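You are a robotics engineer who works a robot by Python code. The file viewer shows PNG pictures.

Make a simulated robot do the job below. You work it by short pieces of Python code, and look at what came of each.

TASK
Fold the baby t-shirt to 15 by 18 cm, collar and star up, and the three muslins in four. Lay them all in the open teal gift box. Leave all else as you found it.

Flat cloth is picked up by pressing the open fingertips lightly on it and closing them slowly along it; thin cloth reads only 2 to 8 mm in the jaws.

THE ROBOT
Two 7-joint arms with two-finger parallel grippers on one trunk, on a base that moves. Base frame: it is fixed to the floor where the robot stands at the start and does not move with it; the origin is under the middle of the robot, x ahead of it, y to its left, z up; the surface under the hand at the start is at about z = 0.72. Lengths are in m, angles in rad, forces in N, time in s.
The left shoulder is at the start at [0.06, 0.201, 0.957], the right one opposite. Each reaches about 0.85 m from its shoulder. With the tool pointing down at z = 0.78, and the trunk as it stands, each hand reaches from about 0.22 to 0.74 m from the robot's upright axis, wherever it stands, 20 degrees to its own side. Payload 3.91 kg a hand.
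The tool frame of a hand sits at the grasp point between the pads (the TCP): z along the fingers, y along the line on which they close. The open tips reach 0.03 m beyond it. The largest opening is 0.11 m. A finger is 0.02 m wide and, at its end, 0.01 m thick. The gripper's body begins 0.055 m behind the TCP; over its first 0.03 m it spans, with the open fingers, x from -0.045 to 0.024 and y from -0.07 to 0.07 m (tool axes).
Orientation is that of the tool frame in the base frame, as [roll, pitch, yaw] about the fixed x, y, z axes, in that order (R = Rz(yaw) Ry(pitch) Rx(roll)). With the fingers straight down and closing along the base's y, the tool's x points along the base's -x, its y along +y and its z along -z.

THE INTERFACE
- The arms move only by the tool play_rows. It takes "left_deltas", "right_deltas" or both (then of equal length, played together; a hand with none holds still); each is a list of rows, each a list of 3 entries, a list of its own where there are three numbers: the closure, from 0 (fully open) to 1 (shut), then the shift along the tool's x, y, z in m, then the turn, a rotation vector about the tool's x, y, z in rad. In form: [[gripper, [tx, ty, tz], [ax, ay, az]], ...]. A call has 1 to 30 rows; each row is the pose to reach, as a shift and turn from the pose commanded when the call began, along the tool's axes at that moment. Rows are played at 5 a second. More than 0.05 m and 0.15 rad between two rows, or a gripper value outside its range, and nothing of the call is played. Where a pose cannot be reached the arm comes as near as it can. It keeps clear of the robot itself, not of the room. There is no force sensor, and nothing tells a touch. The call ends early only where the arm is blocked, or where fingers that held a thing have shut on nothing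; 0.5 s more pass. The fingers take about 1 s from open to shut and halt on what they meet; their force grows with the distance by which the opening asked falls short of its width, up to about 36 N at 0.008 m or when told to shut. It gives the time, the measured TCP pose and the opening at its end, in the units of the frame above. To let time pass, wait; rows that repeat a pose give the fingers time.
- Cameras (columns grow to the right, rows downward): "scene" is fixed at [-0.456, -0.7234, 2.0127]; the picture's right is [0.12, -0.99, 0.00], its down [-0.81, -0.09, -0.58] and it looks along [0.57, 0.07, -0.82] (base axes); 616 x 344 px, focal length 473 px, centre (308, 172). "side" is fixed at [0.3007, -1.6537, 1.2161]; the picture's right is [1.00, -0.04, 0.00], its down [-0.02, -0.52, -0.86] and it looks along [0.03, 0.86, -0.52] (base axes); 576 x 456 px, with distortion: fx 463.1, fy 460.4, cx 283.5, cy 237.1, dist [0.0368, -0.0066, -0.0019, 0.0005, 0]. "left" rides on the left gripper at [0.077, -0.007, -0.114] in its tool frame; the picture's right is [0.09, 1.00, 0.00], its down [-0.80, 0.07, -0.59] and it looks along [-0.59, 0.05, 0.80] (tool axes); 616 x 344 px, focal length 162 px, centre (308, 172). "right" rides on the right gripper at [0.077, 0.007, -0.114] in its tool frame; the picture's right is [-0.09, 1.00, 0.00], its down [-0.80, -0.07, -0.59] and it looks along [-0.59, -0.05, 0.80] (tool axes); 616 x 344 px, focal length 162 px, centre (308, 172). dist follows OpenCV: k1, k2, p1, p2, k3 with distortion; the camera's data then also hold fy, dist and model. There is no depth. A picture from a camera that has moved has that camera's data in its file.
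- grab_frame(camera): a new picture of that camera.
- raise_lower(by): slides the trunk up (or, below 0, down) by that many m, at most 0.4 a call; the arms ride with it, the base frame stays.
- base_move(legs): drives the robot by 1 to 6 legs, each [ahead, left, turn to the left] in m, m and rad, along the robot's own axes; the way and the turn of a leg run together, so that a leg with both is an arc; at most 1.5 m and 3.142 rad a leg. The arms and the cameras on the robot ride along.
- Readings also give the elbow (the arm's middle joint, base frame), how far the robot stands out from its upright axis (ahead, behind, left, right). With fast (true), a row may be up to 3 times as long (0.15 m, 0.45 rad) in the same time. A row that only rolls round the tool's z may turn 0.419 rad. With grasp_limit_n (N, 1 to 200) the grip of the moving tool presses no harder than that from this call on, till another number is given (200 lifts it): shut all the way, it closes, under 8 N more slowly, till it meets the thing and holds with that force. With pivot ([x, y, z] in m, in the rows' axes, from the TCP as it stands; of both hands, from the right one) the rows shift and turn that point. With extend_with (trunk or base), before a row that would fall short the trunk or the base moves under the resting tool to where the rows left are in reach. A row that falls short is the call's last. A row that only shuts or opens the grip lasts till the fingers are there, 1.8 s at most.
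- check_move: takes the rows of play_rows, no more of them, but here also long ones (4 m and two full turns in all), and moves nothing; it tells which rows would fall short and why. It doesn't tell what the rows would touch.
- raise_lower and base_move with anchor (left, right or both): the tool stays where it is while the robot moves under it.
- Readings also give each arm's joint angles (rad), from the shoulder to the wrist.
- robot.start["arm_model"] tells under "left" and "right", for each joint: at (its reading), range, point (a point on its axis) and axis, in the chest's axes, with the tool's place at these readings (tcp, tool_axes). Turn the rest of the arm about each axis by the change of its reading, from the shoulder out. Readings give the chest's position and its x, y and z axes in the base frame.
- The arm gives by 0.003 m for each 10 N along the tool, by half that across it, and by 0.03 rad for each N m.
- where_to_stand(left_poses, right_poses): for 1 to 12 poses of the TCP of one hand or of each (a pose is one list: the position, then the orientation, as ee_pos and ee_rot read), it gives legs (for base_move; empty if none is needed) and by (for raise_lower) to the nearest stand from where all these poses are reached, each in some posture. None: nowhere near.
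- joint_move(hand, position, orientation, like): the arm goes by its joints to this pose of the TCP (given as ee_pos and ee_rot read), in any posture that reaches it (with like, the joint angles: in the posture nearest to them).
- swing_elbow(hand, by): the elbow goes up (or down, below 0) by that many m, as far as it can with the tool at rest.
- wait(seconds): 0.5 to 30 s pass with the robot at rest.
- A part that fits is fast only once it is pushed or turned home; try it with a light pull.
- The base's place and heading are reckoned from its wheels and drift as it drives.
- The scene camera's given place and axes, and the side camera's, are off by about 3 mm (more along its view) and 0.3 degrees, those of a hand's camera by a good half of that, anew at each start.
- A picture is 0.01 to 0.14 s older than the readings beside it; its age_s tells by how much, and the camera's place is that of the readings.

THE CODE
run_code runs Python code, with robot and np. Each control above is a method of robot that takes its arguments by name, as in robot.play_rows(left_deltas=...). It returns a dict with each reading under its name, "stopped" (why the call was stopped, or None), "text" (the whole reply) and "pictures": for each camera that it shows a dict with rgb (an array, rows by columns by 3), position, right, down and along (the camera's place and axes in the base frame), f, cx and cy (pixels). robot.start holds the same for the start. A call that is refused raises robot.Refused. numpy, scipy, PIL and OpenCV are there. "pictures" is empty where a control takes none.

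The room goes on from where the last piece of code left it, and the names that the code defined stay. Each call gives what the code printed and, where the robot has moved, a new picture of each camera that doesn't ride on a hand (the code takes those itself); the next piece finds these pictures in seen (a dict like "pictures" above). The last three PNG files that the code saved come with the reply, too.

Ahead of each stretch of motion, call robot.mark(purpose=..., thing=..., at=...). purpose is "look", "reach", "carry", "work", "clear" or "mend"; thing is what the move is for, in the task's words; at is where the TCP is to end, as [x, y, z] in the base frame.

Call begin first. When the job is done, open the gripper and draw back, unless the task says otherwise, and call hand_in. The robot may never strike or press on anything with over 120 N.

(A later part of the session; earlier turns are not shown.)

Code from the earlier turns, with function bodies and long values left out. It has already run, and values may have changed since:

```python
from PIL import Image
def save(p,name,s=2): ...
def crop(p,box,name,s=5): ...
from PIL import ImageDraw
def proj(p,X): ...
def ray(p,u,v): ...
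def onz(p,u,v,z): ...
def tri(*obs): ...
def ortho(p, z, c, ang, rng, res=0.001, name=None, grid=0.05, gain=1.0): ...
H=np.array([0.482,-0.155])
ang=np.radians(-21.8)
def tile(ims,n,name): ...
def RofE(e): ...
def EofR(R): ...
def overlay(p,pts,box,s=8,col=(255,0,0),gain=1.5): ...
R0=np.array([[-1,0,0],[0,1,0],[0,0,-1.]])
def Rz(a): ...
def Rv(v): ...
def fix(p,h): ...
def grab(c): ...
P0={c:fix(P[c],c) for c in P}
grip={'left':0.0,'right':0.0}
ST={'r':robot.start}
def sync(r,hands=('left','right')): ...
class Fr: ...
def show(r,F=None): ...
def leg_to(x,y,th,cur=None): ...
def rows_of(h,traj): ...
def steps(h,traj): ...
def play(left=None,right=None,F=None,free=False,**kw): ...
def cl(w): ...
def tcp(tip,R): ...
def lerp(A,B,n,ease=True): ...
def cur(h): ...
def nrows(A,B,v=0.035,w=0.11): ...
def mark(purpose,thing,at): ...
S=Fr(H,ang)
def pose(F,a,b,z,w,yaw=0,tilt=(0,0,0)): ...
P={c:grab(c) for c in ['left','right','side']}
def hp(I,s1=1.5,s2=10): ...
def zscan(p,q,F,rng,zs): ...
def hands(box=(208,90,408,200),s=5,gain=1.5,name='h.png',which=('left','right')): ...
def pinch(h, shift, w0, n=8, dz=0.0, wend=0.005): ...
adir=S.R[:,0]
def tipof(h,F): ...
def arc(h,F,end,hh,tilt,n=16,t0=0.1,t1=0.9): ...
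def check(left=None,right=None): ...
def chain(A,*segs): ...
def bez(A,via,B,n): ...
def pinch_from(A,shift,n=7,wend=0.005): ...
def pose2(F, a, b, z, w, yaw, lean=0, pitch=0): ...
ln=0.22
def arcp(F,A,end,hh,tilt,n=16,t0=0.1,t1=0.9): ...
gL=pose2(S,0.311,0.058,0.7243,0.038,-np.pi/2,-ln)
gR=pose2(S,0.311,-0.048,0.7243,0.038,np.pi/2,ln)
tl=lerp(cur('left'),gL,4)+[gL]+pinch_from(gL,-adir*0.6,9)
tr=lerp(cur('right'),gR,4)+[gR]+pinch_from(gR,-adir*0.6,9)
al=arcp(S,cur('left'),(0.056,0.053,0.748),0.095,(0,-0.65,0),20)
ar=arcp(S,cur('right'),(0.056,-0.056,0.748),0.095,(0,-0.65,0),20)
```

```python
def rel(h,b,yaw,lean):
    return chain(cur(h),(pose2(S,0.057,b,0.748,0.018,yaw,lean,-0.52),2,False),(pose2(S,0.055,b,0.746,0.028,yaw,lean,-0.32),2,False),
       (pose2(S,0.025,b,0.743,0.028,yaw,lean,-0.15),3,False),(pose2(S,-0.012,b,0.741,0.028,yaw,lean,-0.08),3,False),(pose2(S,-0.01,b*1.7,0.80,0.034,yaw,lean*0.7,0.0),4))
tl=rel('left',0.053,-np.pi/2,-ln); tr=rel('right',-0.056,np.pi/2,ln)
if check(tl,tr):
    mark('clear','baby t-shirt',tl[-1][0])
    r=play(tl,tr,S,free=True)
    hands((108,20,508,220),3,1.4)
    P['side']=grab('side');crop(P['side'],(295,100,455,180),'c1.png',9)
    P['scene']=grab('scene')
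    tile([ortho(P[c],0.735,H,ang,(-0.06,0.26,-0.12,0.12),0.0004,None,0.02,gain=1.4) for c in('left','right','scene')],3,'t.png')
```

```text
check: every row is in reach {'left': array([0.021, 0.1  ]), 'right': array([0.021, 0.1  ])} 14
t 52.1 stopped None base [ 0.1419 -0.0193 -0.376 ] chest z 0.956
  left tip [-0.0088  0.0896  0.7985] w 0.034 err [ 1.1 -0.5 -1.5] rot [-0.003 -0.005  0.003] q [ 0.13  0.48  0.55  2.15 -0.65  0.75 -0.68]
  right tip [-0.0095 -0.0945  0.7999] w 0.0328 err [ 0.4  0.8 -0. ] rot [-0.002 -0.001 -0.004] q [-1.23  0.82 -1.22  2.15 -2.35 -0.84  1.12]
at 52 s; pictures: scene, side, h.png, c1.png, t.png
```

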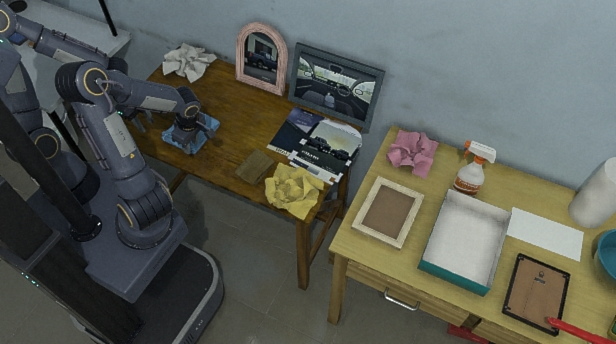

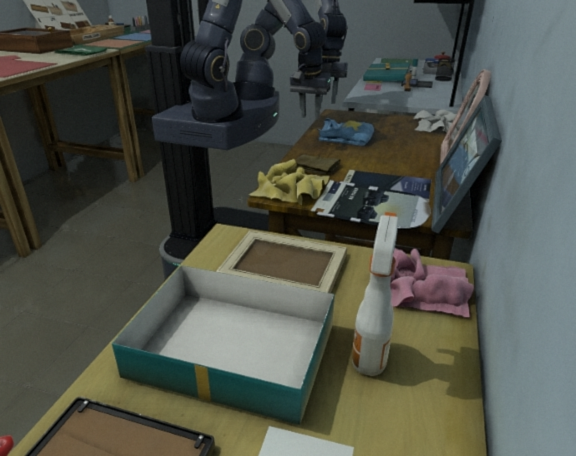

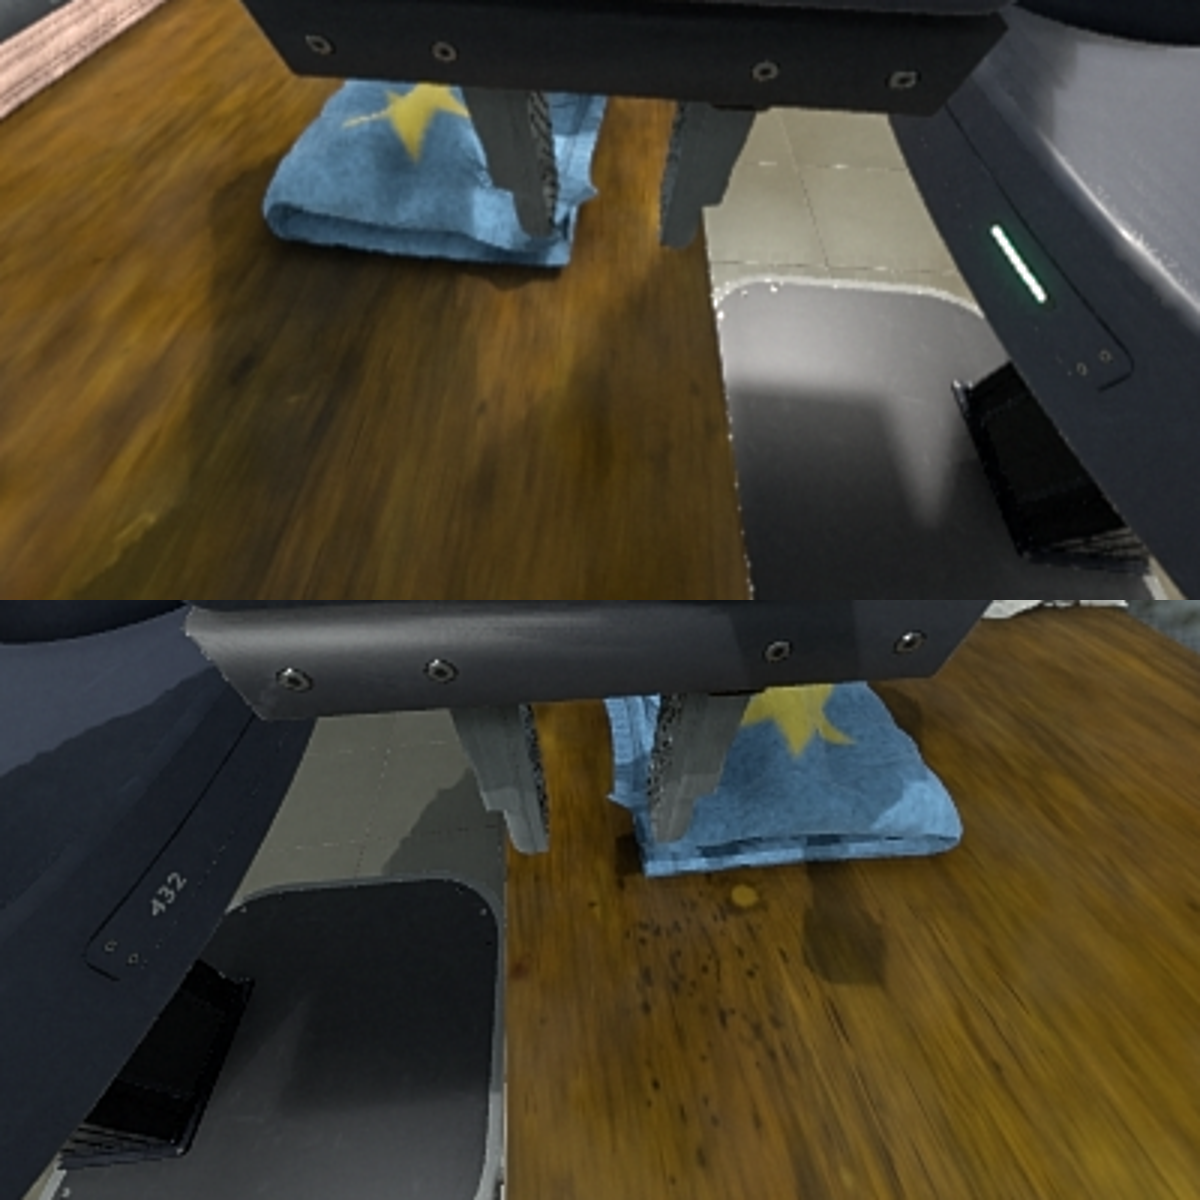

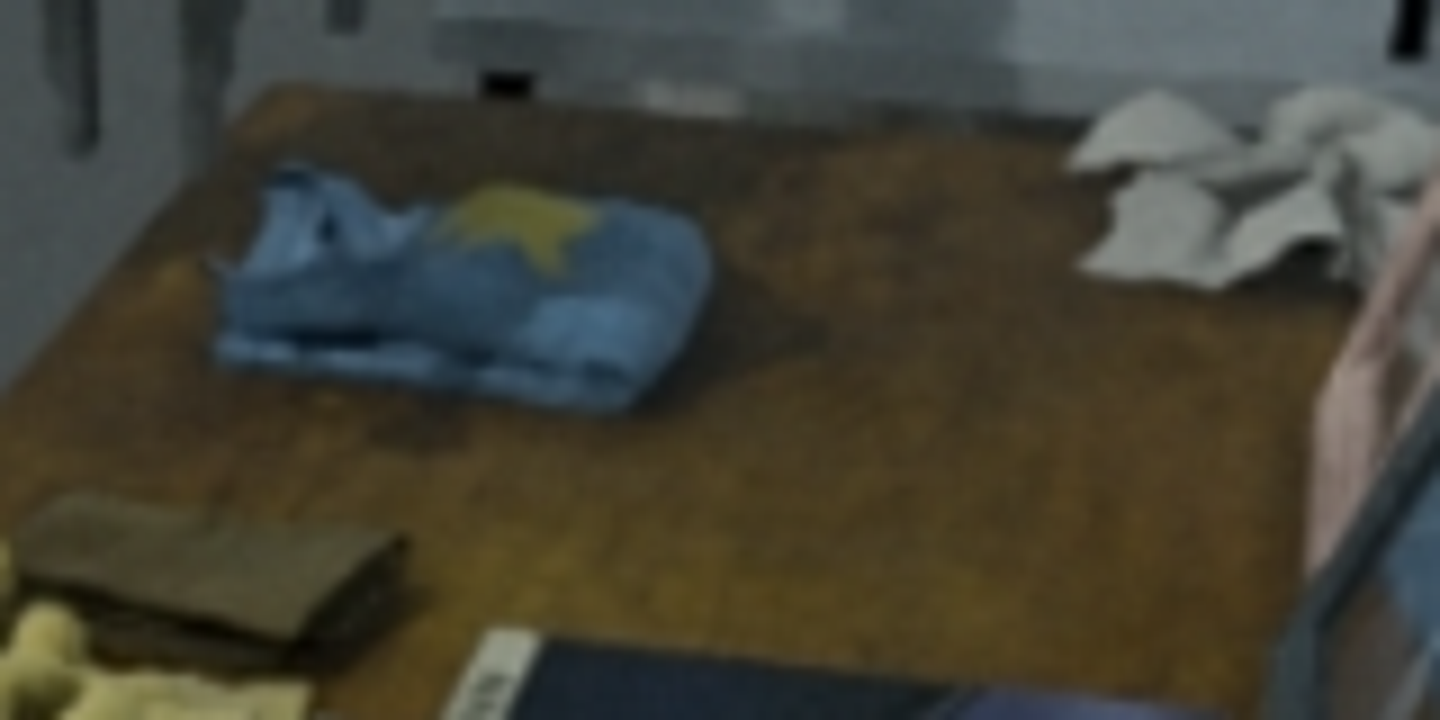

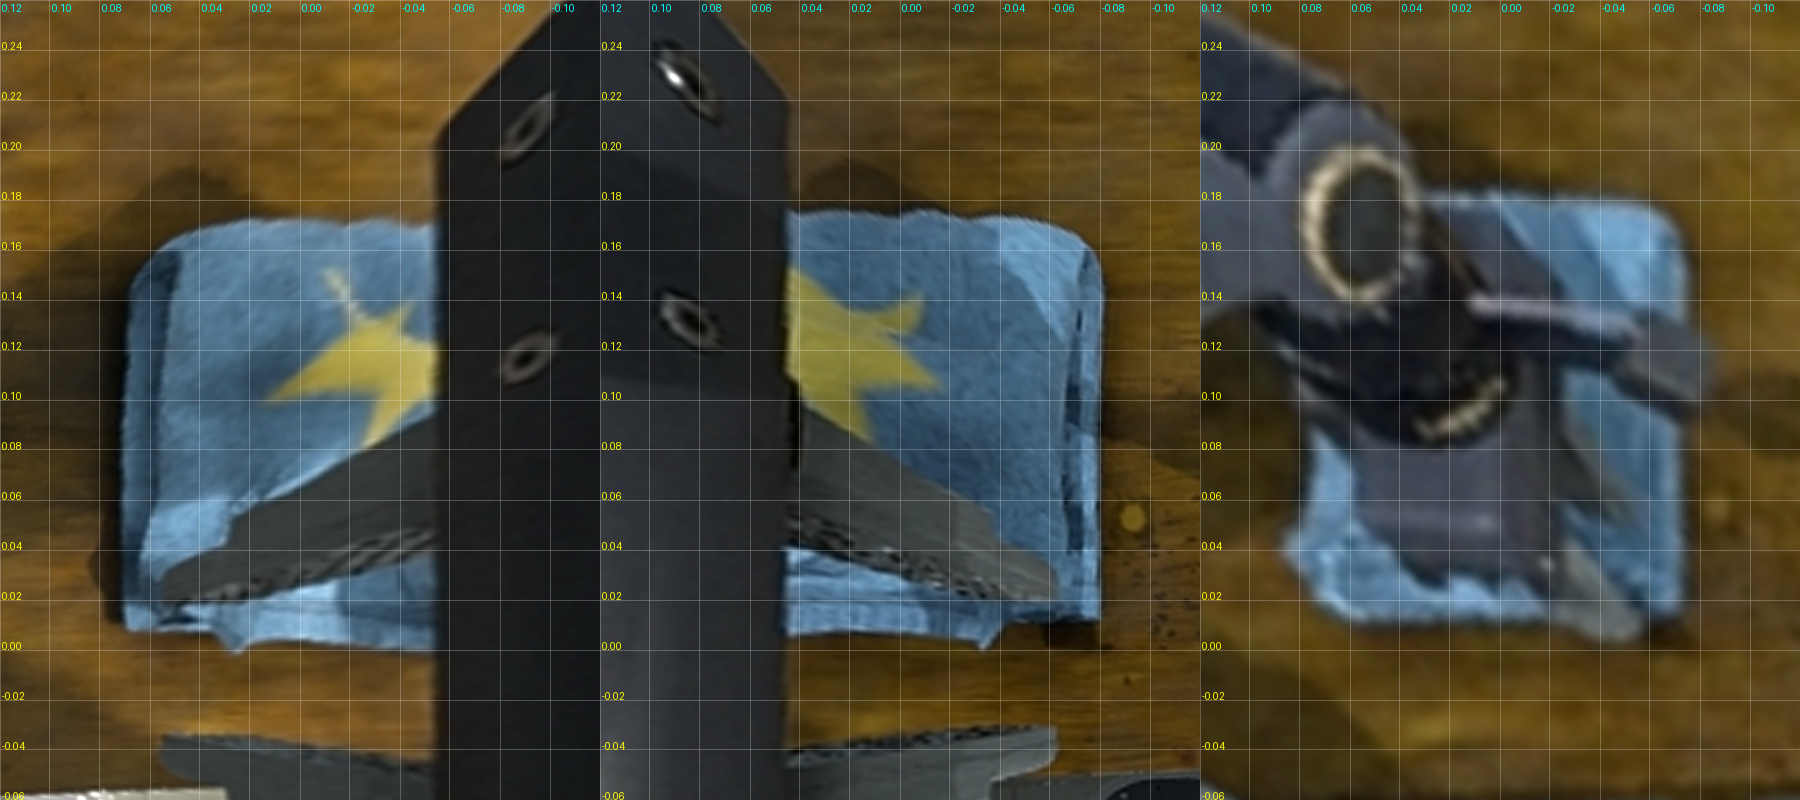

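```python
acc=np.mean([robot.grab_frame(camera='side')['pictures']['side']['rgb'].astype(float) for _ in range(6)],0)
ps=dict(P['side']); ps['rgb']=np.clip(255*(acc/255)**0.7,0,255).astype(np.uint8)
im=Image.fromarray(ps['rgb']).crop((0,0,220,270)).resize((1100,1350),Image.BICUBIC)
D=ImageDraw.Draw(im,'RGBA')
for u in range(0,220,20): D.line([(u*5,0),(u*5,1350)],fill=(255,255,255,40)); D.text((u*5+2,2),str(u),fill=(255,255,0,255))
for v in range(0,270,20): D.line([(0,v*5),(1100,v*5)],fill=(255,255,255,40)); D.text((2,v*5+2),str(v),fill=(255,255,0,255))
im.save('c1.png')
```

```text
at 52 s; pictures: c1.png
```

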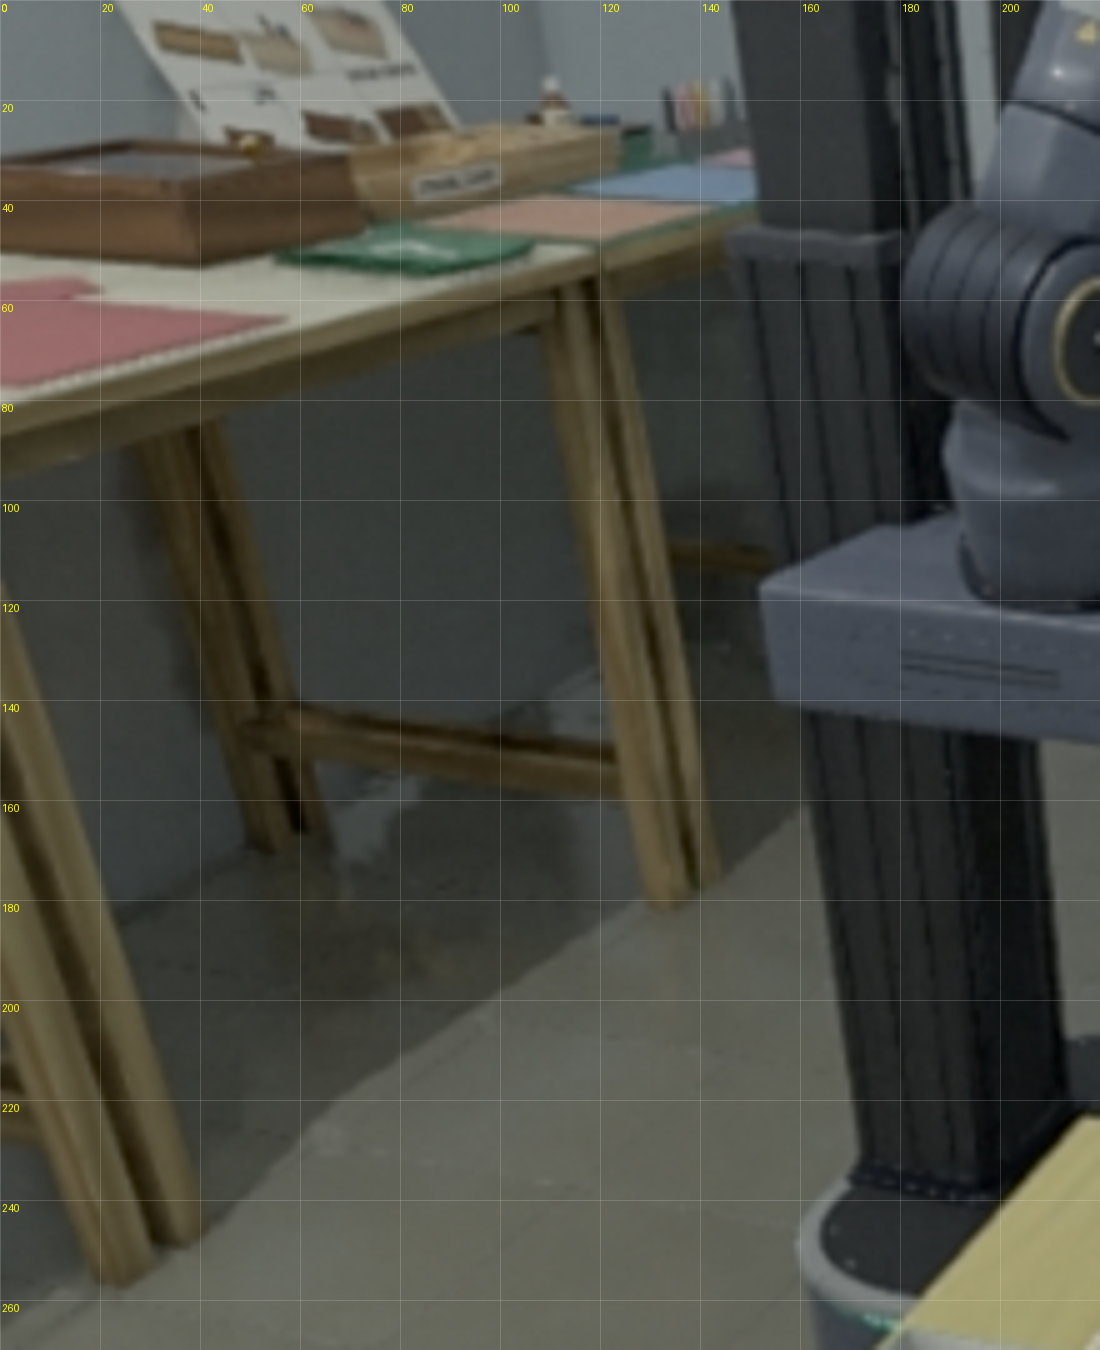

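```python
p=P['side']
for u,v in [(26,257.5),(38,249.5),(134.5,182),(142,177),(54,170.5),(63,167)]:
    print((u,v),np.round(onz(p,u,v,0),3))
f=onz(p,136,181,0)
for z in (0.7,0.75,0.78,0.8,0.85): print(z,np.round(proj(p,[f[0],f[1],z]),1),np.round(onz(p,119,49.5,z),3),np.round(onz(p,0,80.5,z),3))
zt=0.78
ortho(ps,zt,(0,0),np.radians(160),(0.5,1.5,-2.0,0.3),0.002,'o1.png',0.1)
p0=dict(P0['side']);p0['rgb']=np.clip(255*(p0['rgb']/255)**0.7,0,255).astype(np.uint8)
ortho(p0,zt,(0,0),np.radians(160),(0.5,1.5,-2.5,0.3),0.002,'o2.png',0.1)
```

```text
(26, 257.5) [-0.837  0.222  0.   ]
(38, 249.5) [-0.81   0.292  0.   ]
(134.5, 182) [-0.536  1.078  0.   ]
(142, 177) [-0.506  1.156  0.   ]
(54, 170.5) [-1.105  1.279  0.   ]
(63, 167) [-1.069  1.338  0.   ]
0.7 [114.5  65. ] [-0.635  1.597  0.7  ] [-0.961  0.706  0.7  ]
0.75 [112.6  55.3] [-0.544  1.282  0.75 ] [-0.839  0.478  0.75 ]
0.78 [111.5  49.5] [-0.49   1.093  0.78 ] [-0.766  0.34   0.78 ]
0.8 [110.8  45.5] [-0.454  0.967  0.8  ] [-0.717  0.249  0.8  ]
0.85 [108.9  35.4] [-0.363  0.652  0.85 ] [-0.595  0.02   0.85 ]
at 52 s; pictures: o1.png, o2.png
```

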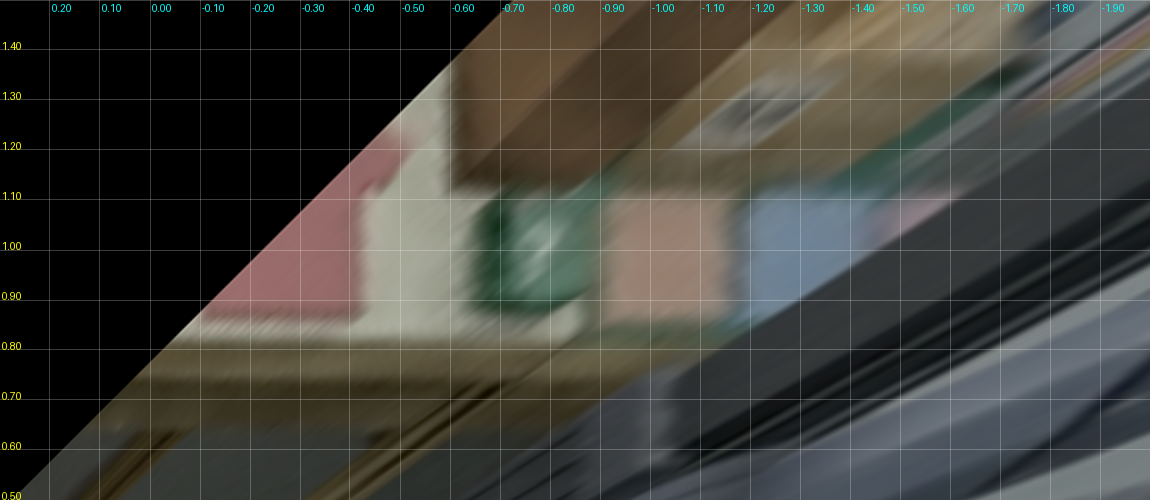

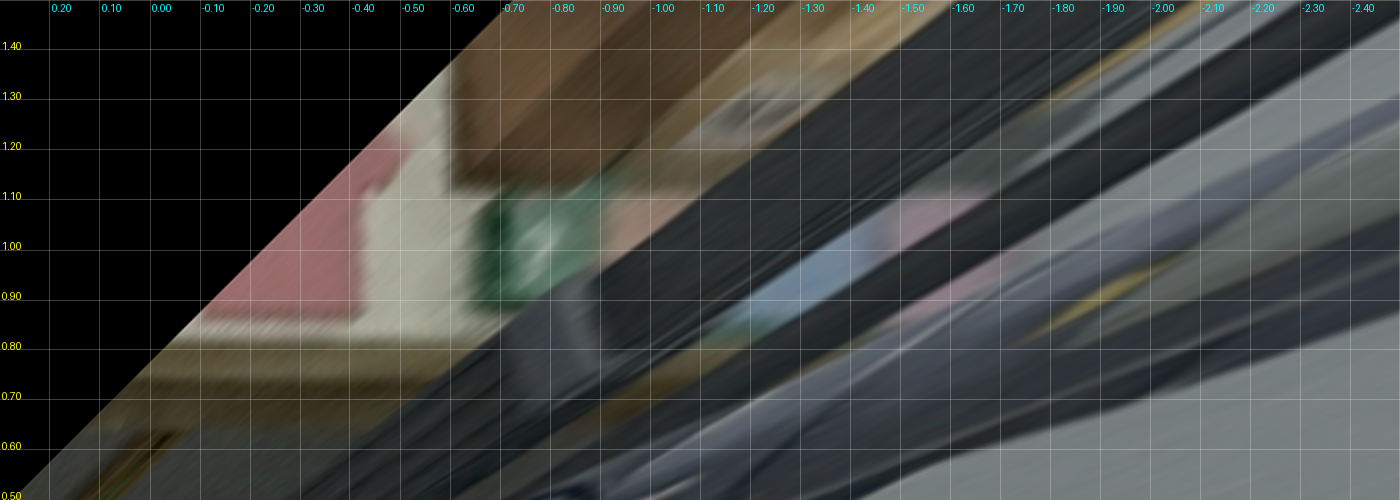

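```python
M=Fr((0,0),np.radians(160))
for u,v in [(228,138),(285,146),(175,146)]: print('wall',np.round(M.l(onz(P0['side'],u,v,0)),3))
X,e=tri((P0['scene'],150/3,335/3),(P0['side'],1032/3,305/3)); print('white table corner',np.round(M.l(X),3),e)
print('its far corner',np.round(M.l(onz(P0['side'],1128/3,176/3,X[2])),3))
print('its leg',np.round(M.l(onz(P0['scene'],312/3,585/3,0)),3))
print('bin',np.round(M.l(onz(P0['scene'],140/3,470/3,0)),3),'drawers',np.round(M.l(onz(P0['scene'],40/3,445/3,0)),3))
print('robot',np.round(M.l([0.142,-0.019,0]),3),'table edge',np.round(M.l(S.w(-0.057,0,0)),3))
print('yellow corner',np.round(M.l([0.188,-0.715,0.69]),3))
```

```text
wall [ 0.651 -1.789  0.   ]
wall [ 0.168 -1.754  0.   ]
wall [ 0.956 -1.496  0.   ]
white table corner [-0.473 -0.592  0.675] [array([-0. ,  0.4]), array([ 0.3, -0.2])]
its far corner [-0.461 -1.634  0.675]
its leg [-0.502 -0.658  0.   ]
bin [-0.554 -1.094  0.   ] drawers [-0.515 -1.296  0.   ]
robot [-0.14  -0.031  0.   ] table edge [-0.449 -0.021  0.   ]
yellow corner [-0.421  0.608  0.69 ]
at 52 s; pictures: none, as the robot has not moved
```

```python
def RF():
    x,y,t=ST['r']['robot x, y, heading']; return Fr((x,y),t)
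mark('reach','muslins',M.w(1.09,-0.91,0.81))
r=robot.raise_lower(by=0.10); sync(r); show(r,S)
B=RF()
gR=pose(B,0.42,-0.12,0.95,0.034); gL=pose(B,0.52,0.16,0.95,0.036)
tl=lerp(cur('left'),gL,13)
if check(tl):
    r=play(tl,None,B,free=True)
    r=robot.joint_move(hand='right',position=gR[0].tolist(),orientation=EofR(gR[1]).tolist(),like=[-0.3,0.6,-0.1,1.7,-0.3,0.85,0.4]); sync(r); show(r,B)
    print(r['stands out'])
```

```text
t 53.9 stopped None base [ 0.1419 -0.0193 -0.376 ] chest z 1.056
  left tip [-0.0094  0.0892  0.8983] w 0.034 err [0. 0. 0.] rot [0. 0. 0.] q [ 0.14  0.49  0.56  2.15 -0.66  0.75 -0.67]
  right tip [-0.0095 -0.0947  0.8994] w 0.0328 err [0. 0. 0.] rot [0. 0. 0.] q [-1.23  0.82 -1.21  2.15 -2.35 -0.84  1.12]
check: every row is in reach {'left': array([0.018, 0.156])} 13
at 54 s; pictures: scene, side
```

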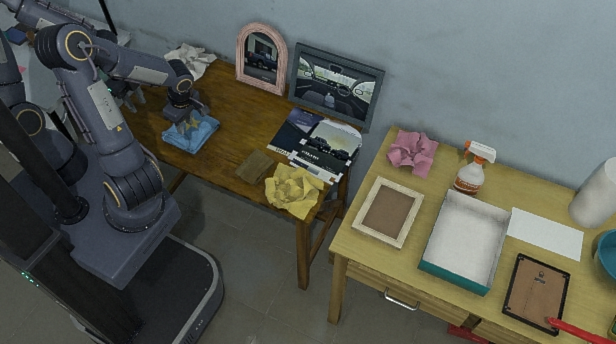

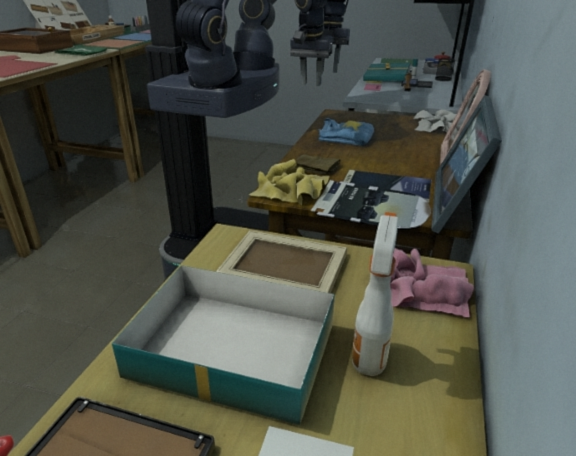

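```python
tl=lerp(cur('left'),gL,14)
if check(tl):
    r=play(tl,None,B,free=True)
    r=robot.joint_move(hand='right',position=gR[0].tolist(),orientation=EofR(gR[1]).tolist(),like=[-0.3,0.6,-0.1,1.7,-0.3,0.85,0.4]); sync(r); show(r,B)
    print(r['stands out'])
    P['right']=grab('right');P['left']=grab('left');P['scene']=grab('scene')
    tile([ortho(P[c],0.735,H,ang,(-0.06,0.26,-0.12,0.12),0.0004,None,0.02,gain=1.4) for c in('left','right','scene')],3,'t.png')
    shirt_views=[P['left'],P['right']]
```

```text
check: every row is in reach {'left': array([0.017, 0.144])} 14
t 57.1 stopped None base [ 0.1419 -0.0193 -0.376 ] chest z 1.056
  left tip [0.5202 0.1608 0.95  ] w 0.034 err [0.4 0.9 0. ] rot [-0.003  0.007  0.   ] q [-0.07  0.63  0.15  1.5  -0.48  1.13  0.44]
  right tip [ 0.3564 -0.0957  0.8999] w 0.0328 err [0.1 0.3 0.5] rot [0. 0. 0.] q [-1.23  0.82 -1.21  2.15 -2.35 -0.84  1.12]
t 61.0 stopped None base [ 0.1419 -0.0193 -0.376 ] chest z 1.057
  left tip [0.5203 0.1603 0.9497] w 0.034 err [0. 0. 0.] rot [0. 0. 0.] q [-0.07  0.63  0.15  1.51 -0.48  1.13  0.44]
  right tip [ 0.4204 -0.12    0.9499] w 0.0328 err [0. 0. 0.] rot [0. 0. 0.] q [-0.4   0.45 -0.09  1.87 -0.35  0.97  0.53]
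[0.57, 0.29, 0.35, 0.32]
at 61 s; pictures: scene, side, t.png
```

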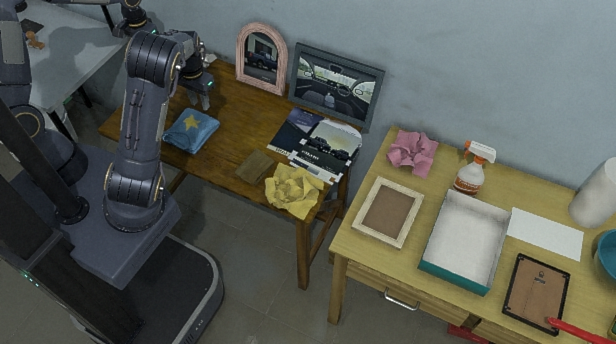

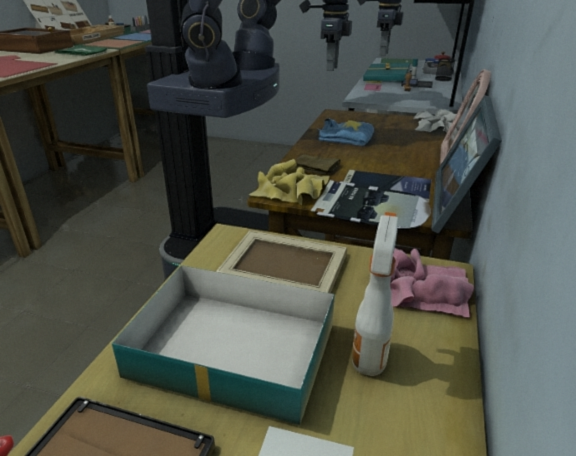

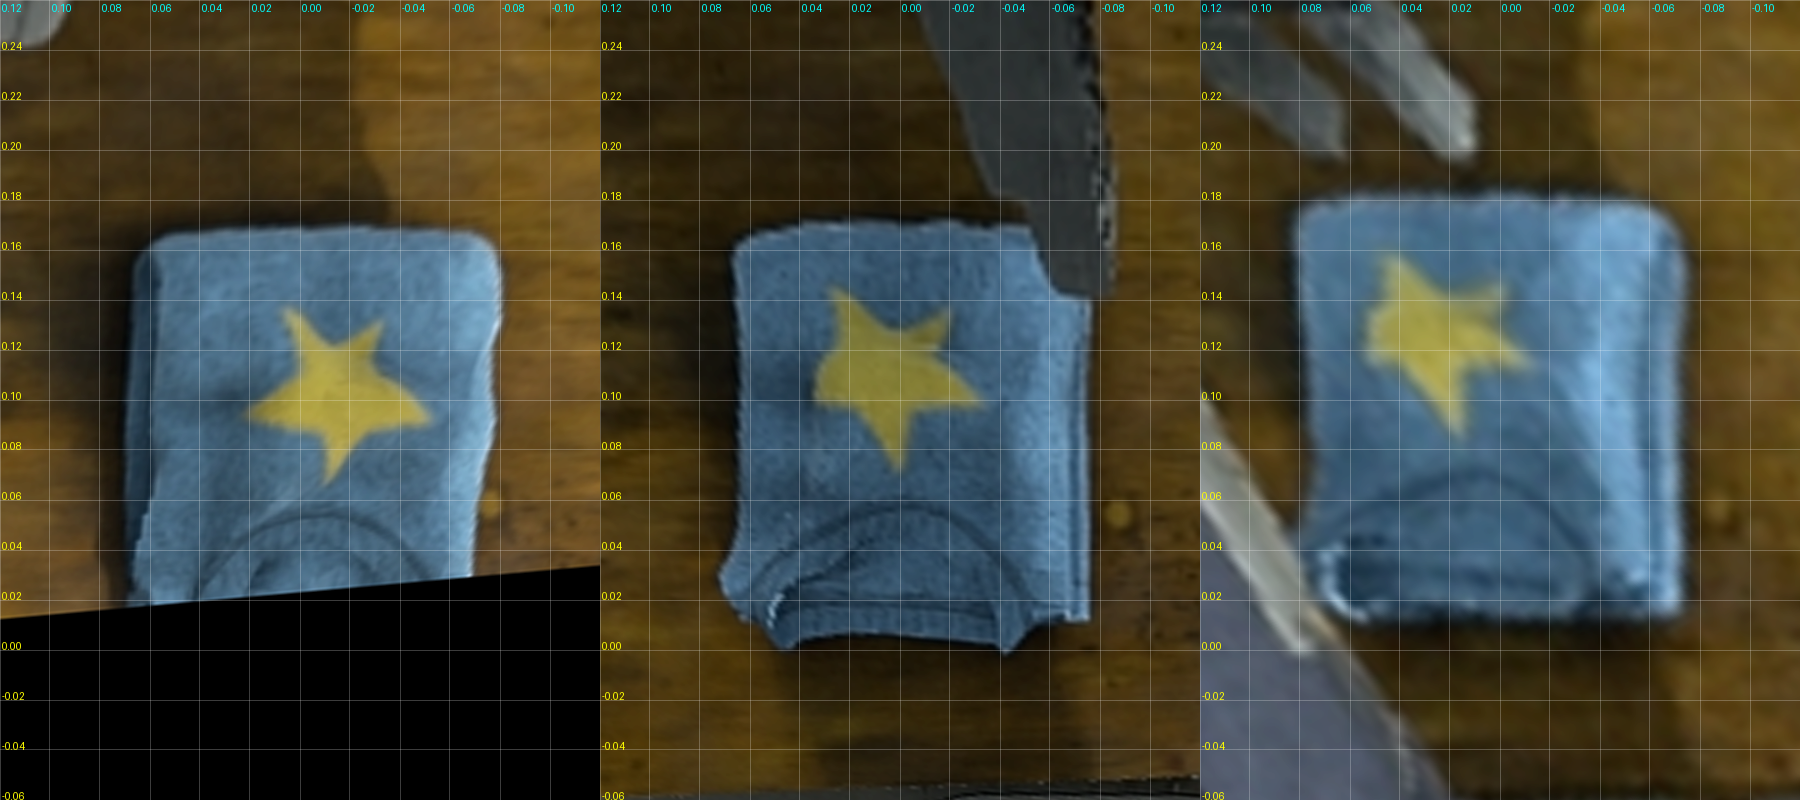

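```python
def legs_via(pts):
    c=list(ST['r']['robot x, y, heading']); L=[]
    for X,th in pts:
        th=c[2]+(th-c[2]+np.pi)%(2*np.pi)-np.pi
        L.append(leg_to(X[0],X[1],th,c)); c=[X[0],X[1],th]
    return L
L=legs_via([(M.w(0.14,-0.08,0),np.radians(5)),(M.w(0.19,-0.55,0),np.radians(80)),(M.w(0.42,-1.01,0),np.radians(160))]); print(np.round(L,3))
mark('reach','muslins',M.w(1.09,-0.91,0.81))
r=robot.base_move(legs=L); sync(r); show(r,M)
P={c:grab(c) for c in ['left','right','side']}
Image.fromarray(P['left']['rgb']).rotate(180).resize((1232,688),Image.BICUBIC).save('left.png')
Image.fromarray(P['right']['rgb']).rotate(180).resize((1232,688),Image.BICUBIC).save('right.png')
tile([ortho(P[c],0.775,M.c,M.ang,(0.75,1.3,-1.85,-0.6),0.001,None,0.05,gain=1.2) for c in('left','right')],1,'t.png')
```

```text
[[-0.266  0.106  0.463]
 [ 0.423  0.281  1.309]
 [ 0.513 -0.222  1.396]]
t 69.8 stopped None base [-0.0406  1.0982  2.793 ] chest z 1.057
  left tip [ 0.9321 -0.8576  0.9504] w 0.034 err [0. 0. 0.] rot [0. 0. 0.] q [-0.08  0.63  0.15  1.51 -0.48  1.13  0.44]
  right tip [ 0.8322 -1.1379  0.9503] w 0.0328 err [0. 0. 0.] rot [0. 0. 0.] q [-0.4   0.45 -0.09  1.87 -0.35  0.97  0.53]
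at 70 s; pictures: scene, side, left.png, right.png, t.png
```

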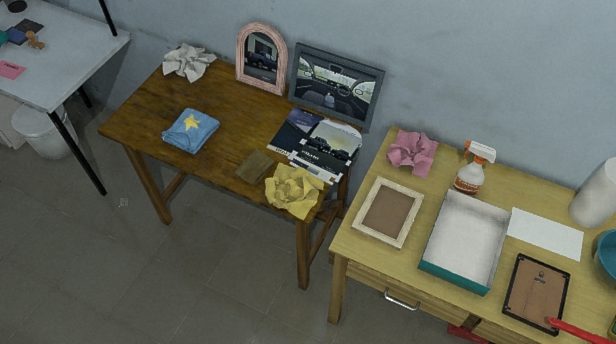

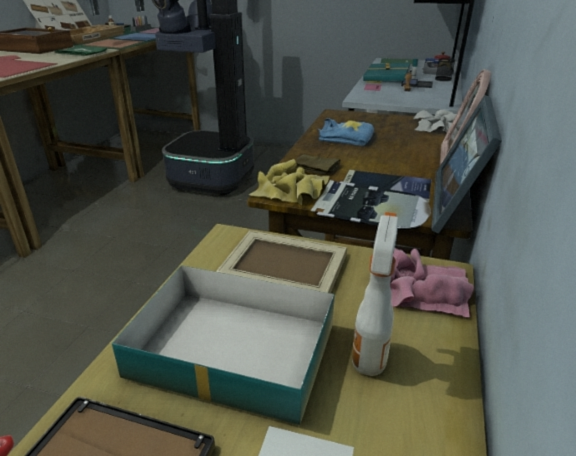

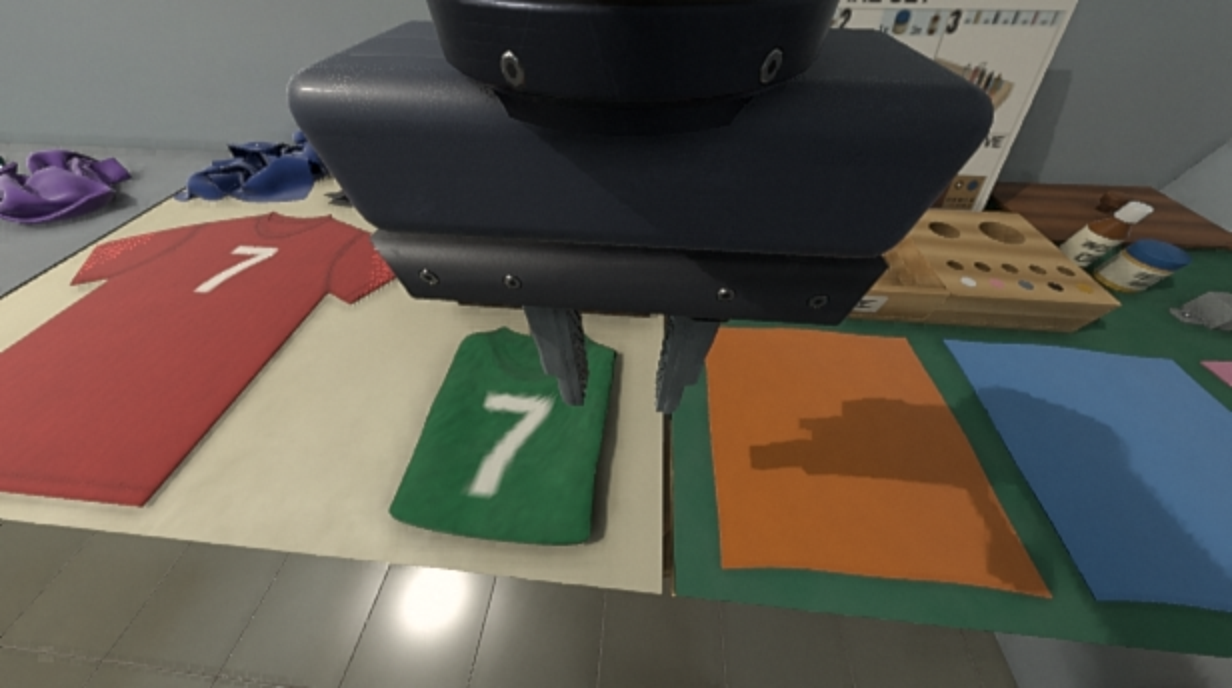

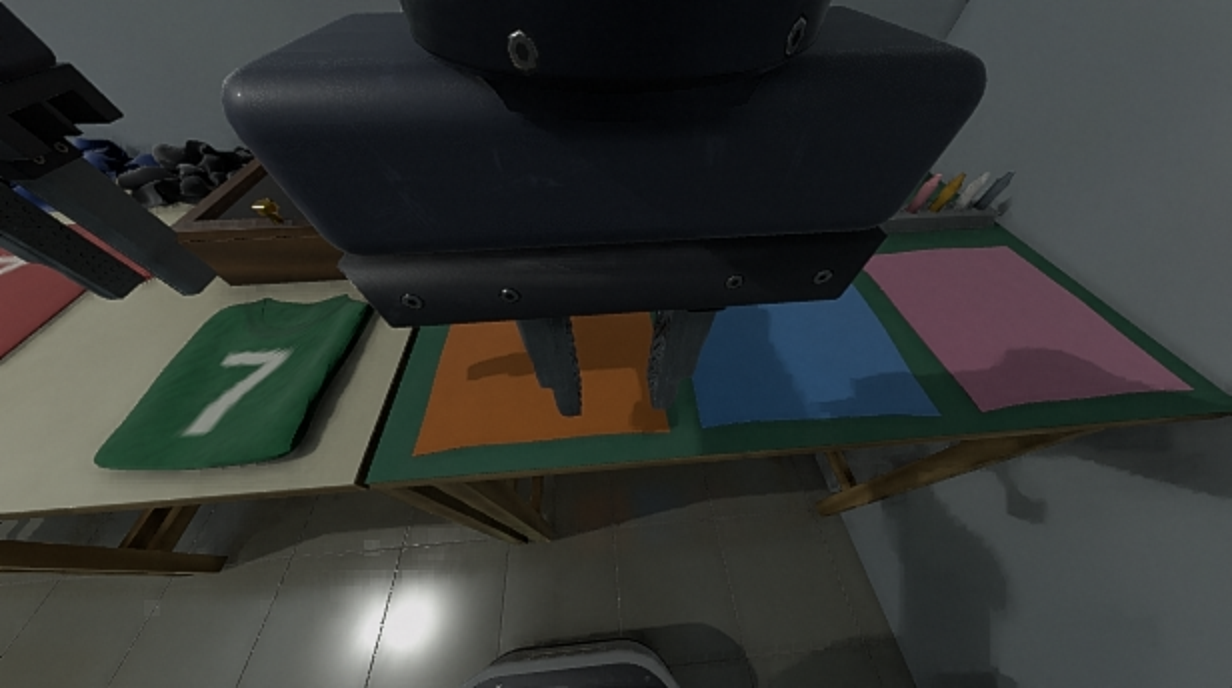

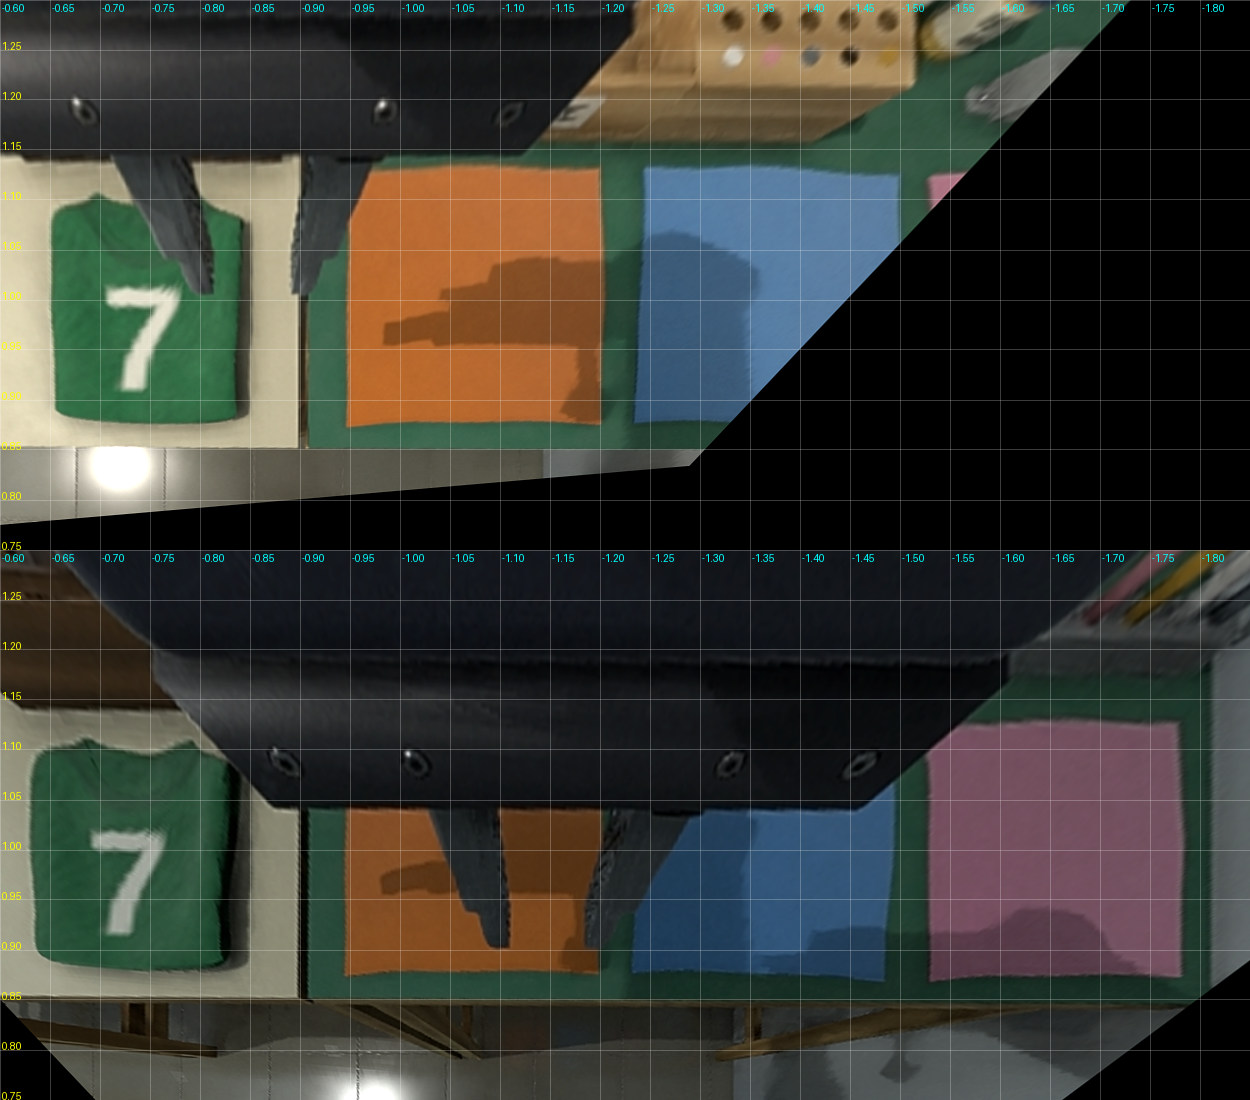

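```python
def avg(c,n=6):
    ps=[grab(c) for _ in range(n)]; q=dict(ps[-1]); q['rgb']=np.mean([p['rgb'].astype(float) for p in ps],0).round().astype(np.uint8); return q
PL=avg('left');PR=avg('right');PS=avg('side')
I=Image.fromarray(PL['rgb']).rotate(180)
I.crop((400,0,616,330)).resize((216*5,330*5),Image.BICUBIC).save('c1.png')
ortho(PL,0.775,M.c,M.ang,(0.75,1.6,-0.9,0.9),0.0015,'o1.png',0.1,gain=1.1)
ortho(PS,0.775,M.c,M.ang,(0.5,1.6,-2.0,0.3),0.002,'o2.png',0.1,gain=1.4)
```

```text
at 70 s; pictures: c1.png, o1.png, o2.png
```

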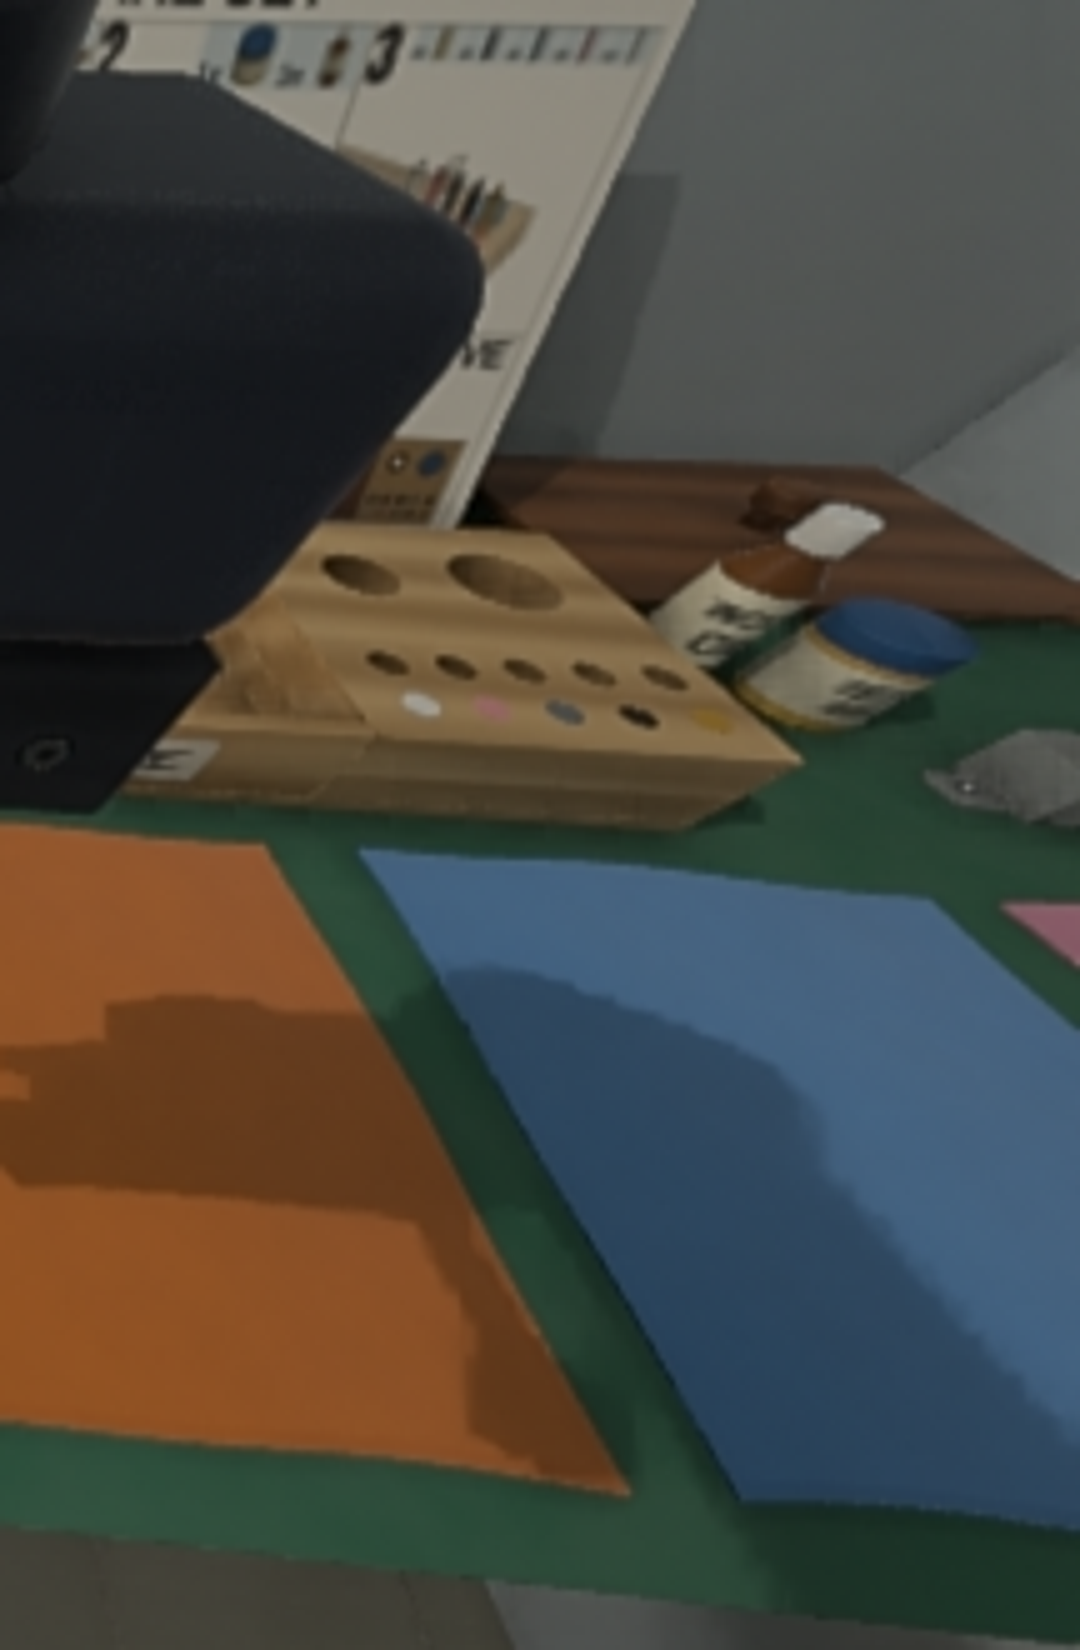

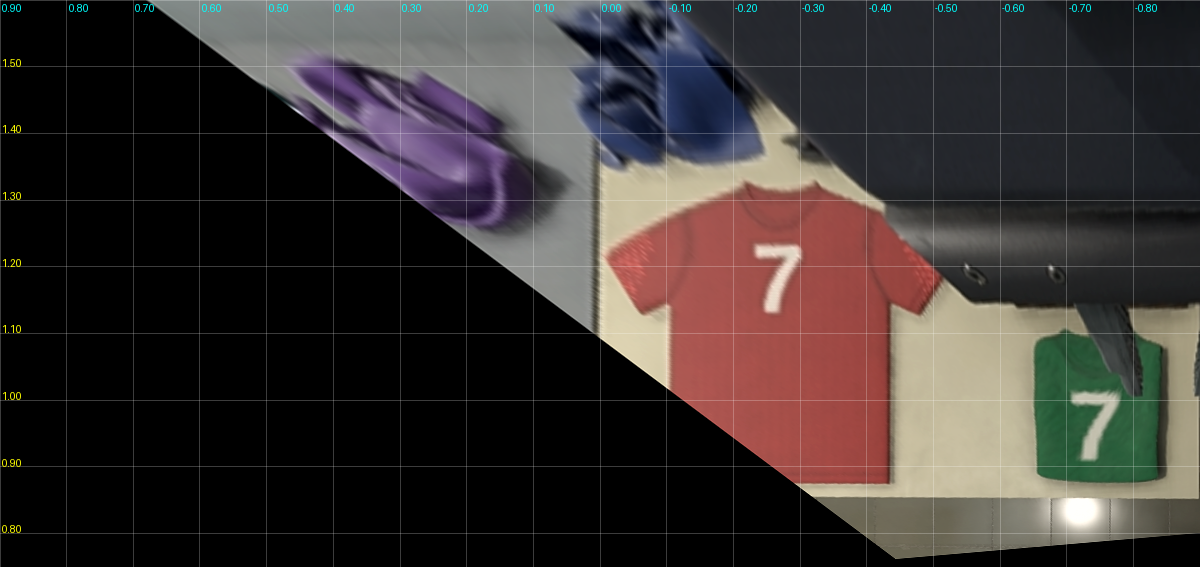

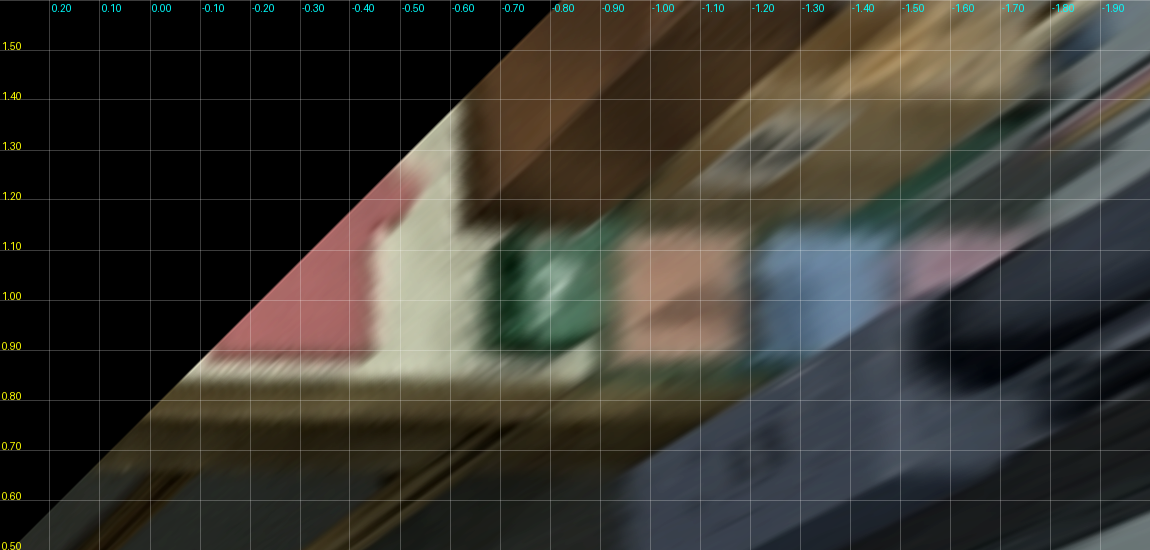

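```python
B=RF()
Rl=B.R@Rz(np.radians(78))@Rv([0,-np.radians(48),0])@R0
gL=(B.w(0.40,0.42,1.33),Rl,grip['left'])
tl=lerp(cur('left'),gL,16)
if check(tl):
    mark('look','muslins',gL[0])
    r=play(tl,None,B,free=True)
    PL2=avg('left')
    Image.fromarray(PL2['rgb']).rotate(180).resize((1848,1032),Image.BICUBIC).save('left.png')
    ortho(PL2,0.775,M.c,M.ang,(-1.1,1.7,-0.9,3.2),0.003,'o1.png',0.2,gain=1.2)
```

```text
check: every row is in reach {'left': array([0.036, 0.125])} 16
t 73.3 stopped None base [-0.0406  1.0982  2.793 ] chest z 1.057
  left tip [0.4053 0.4414 1.3095] w 0.034 err [ 0.7 -0.4 -0.5] rot [-0.001  0.     0.002] q [-0.29  0.03 -0.05  1.31 -1.21  1.73  1.31]
  right tip [ 0.4192 -0.12    0.9499] w 0.0328 err [ 0.9 -0.  -0.4] rot [-0.001 -0.002 -0.   ] q [-0.4   0.45 -0.09  1.87 -0.35  0.97  0.53]
at 73 s; pictures: scene, side, left.png, o1.png
```

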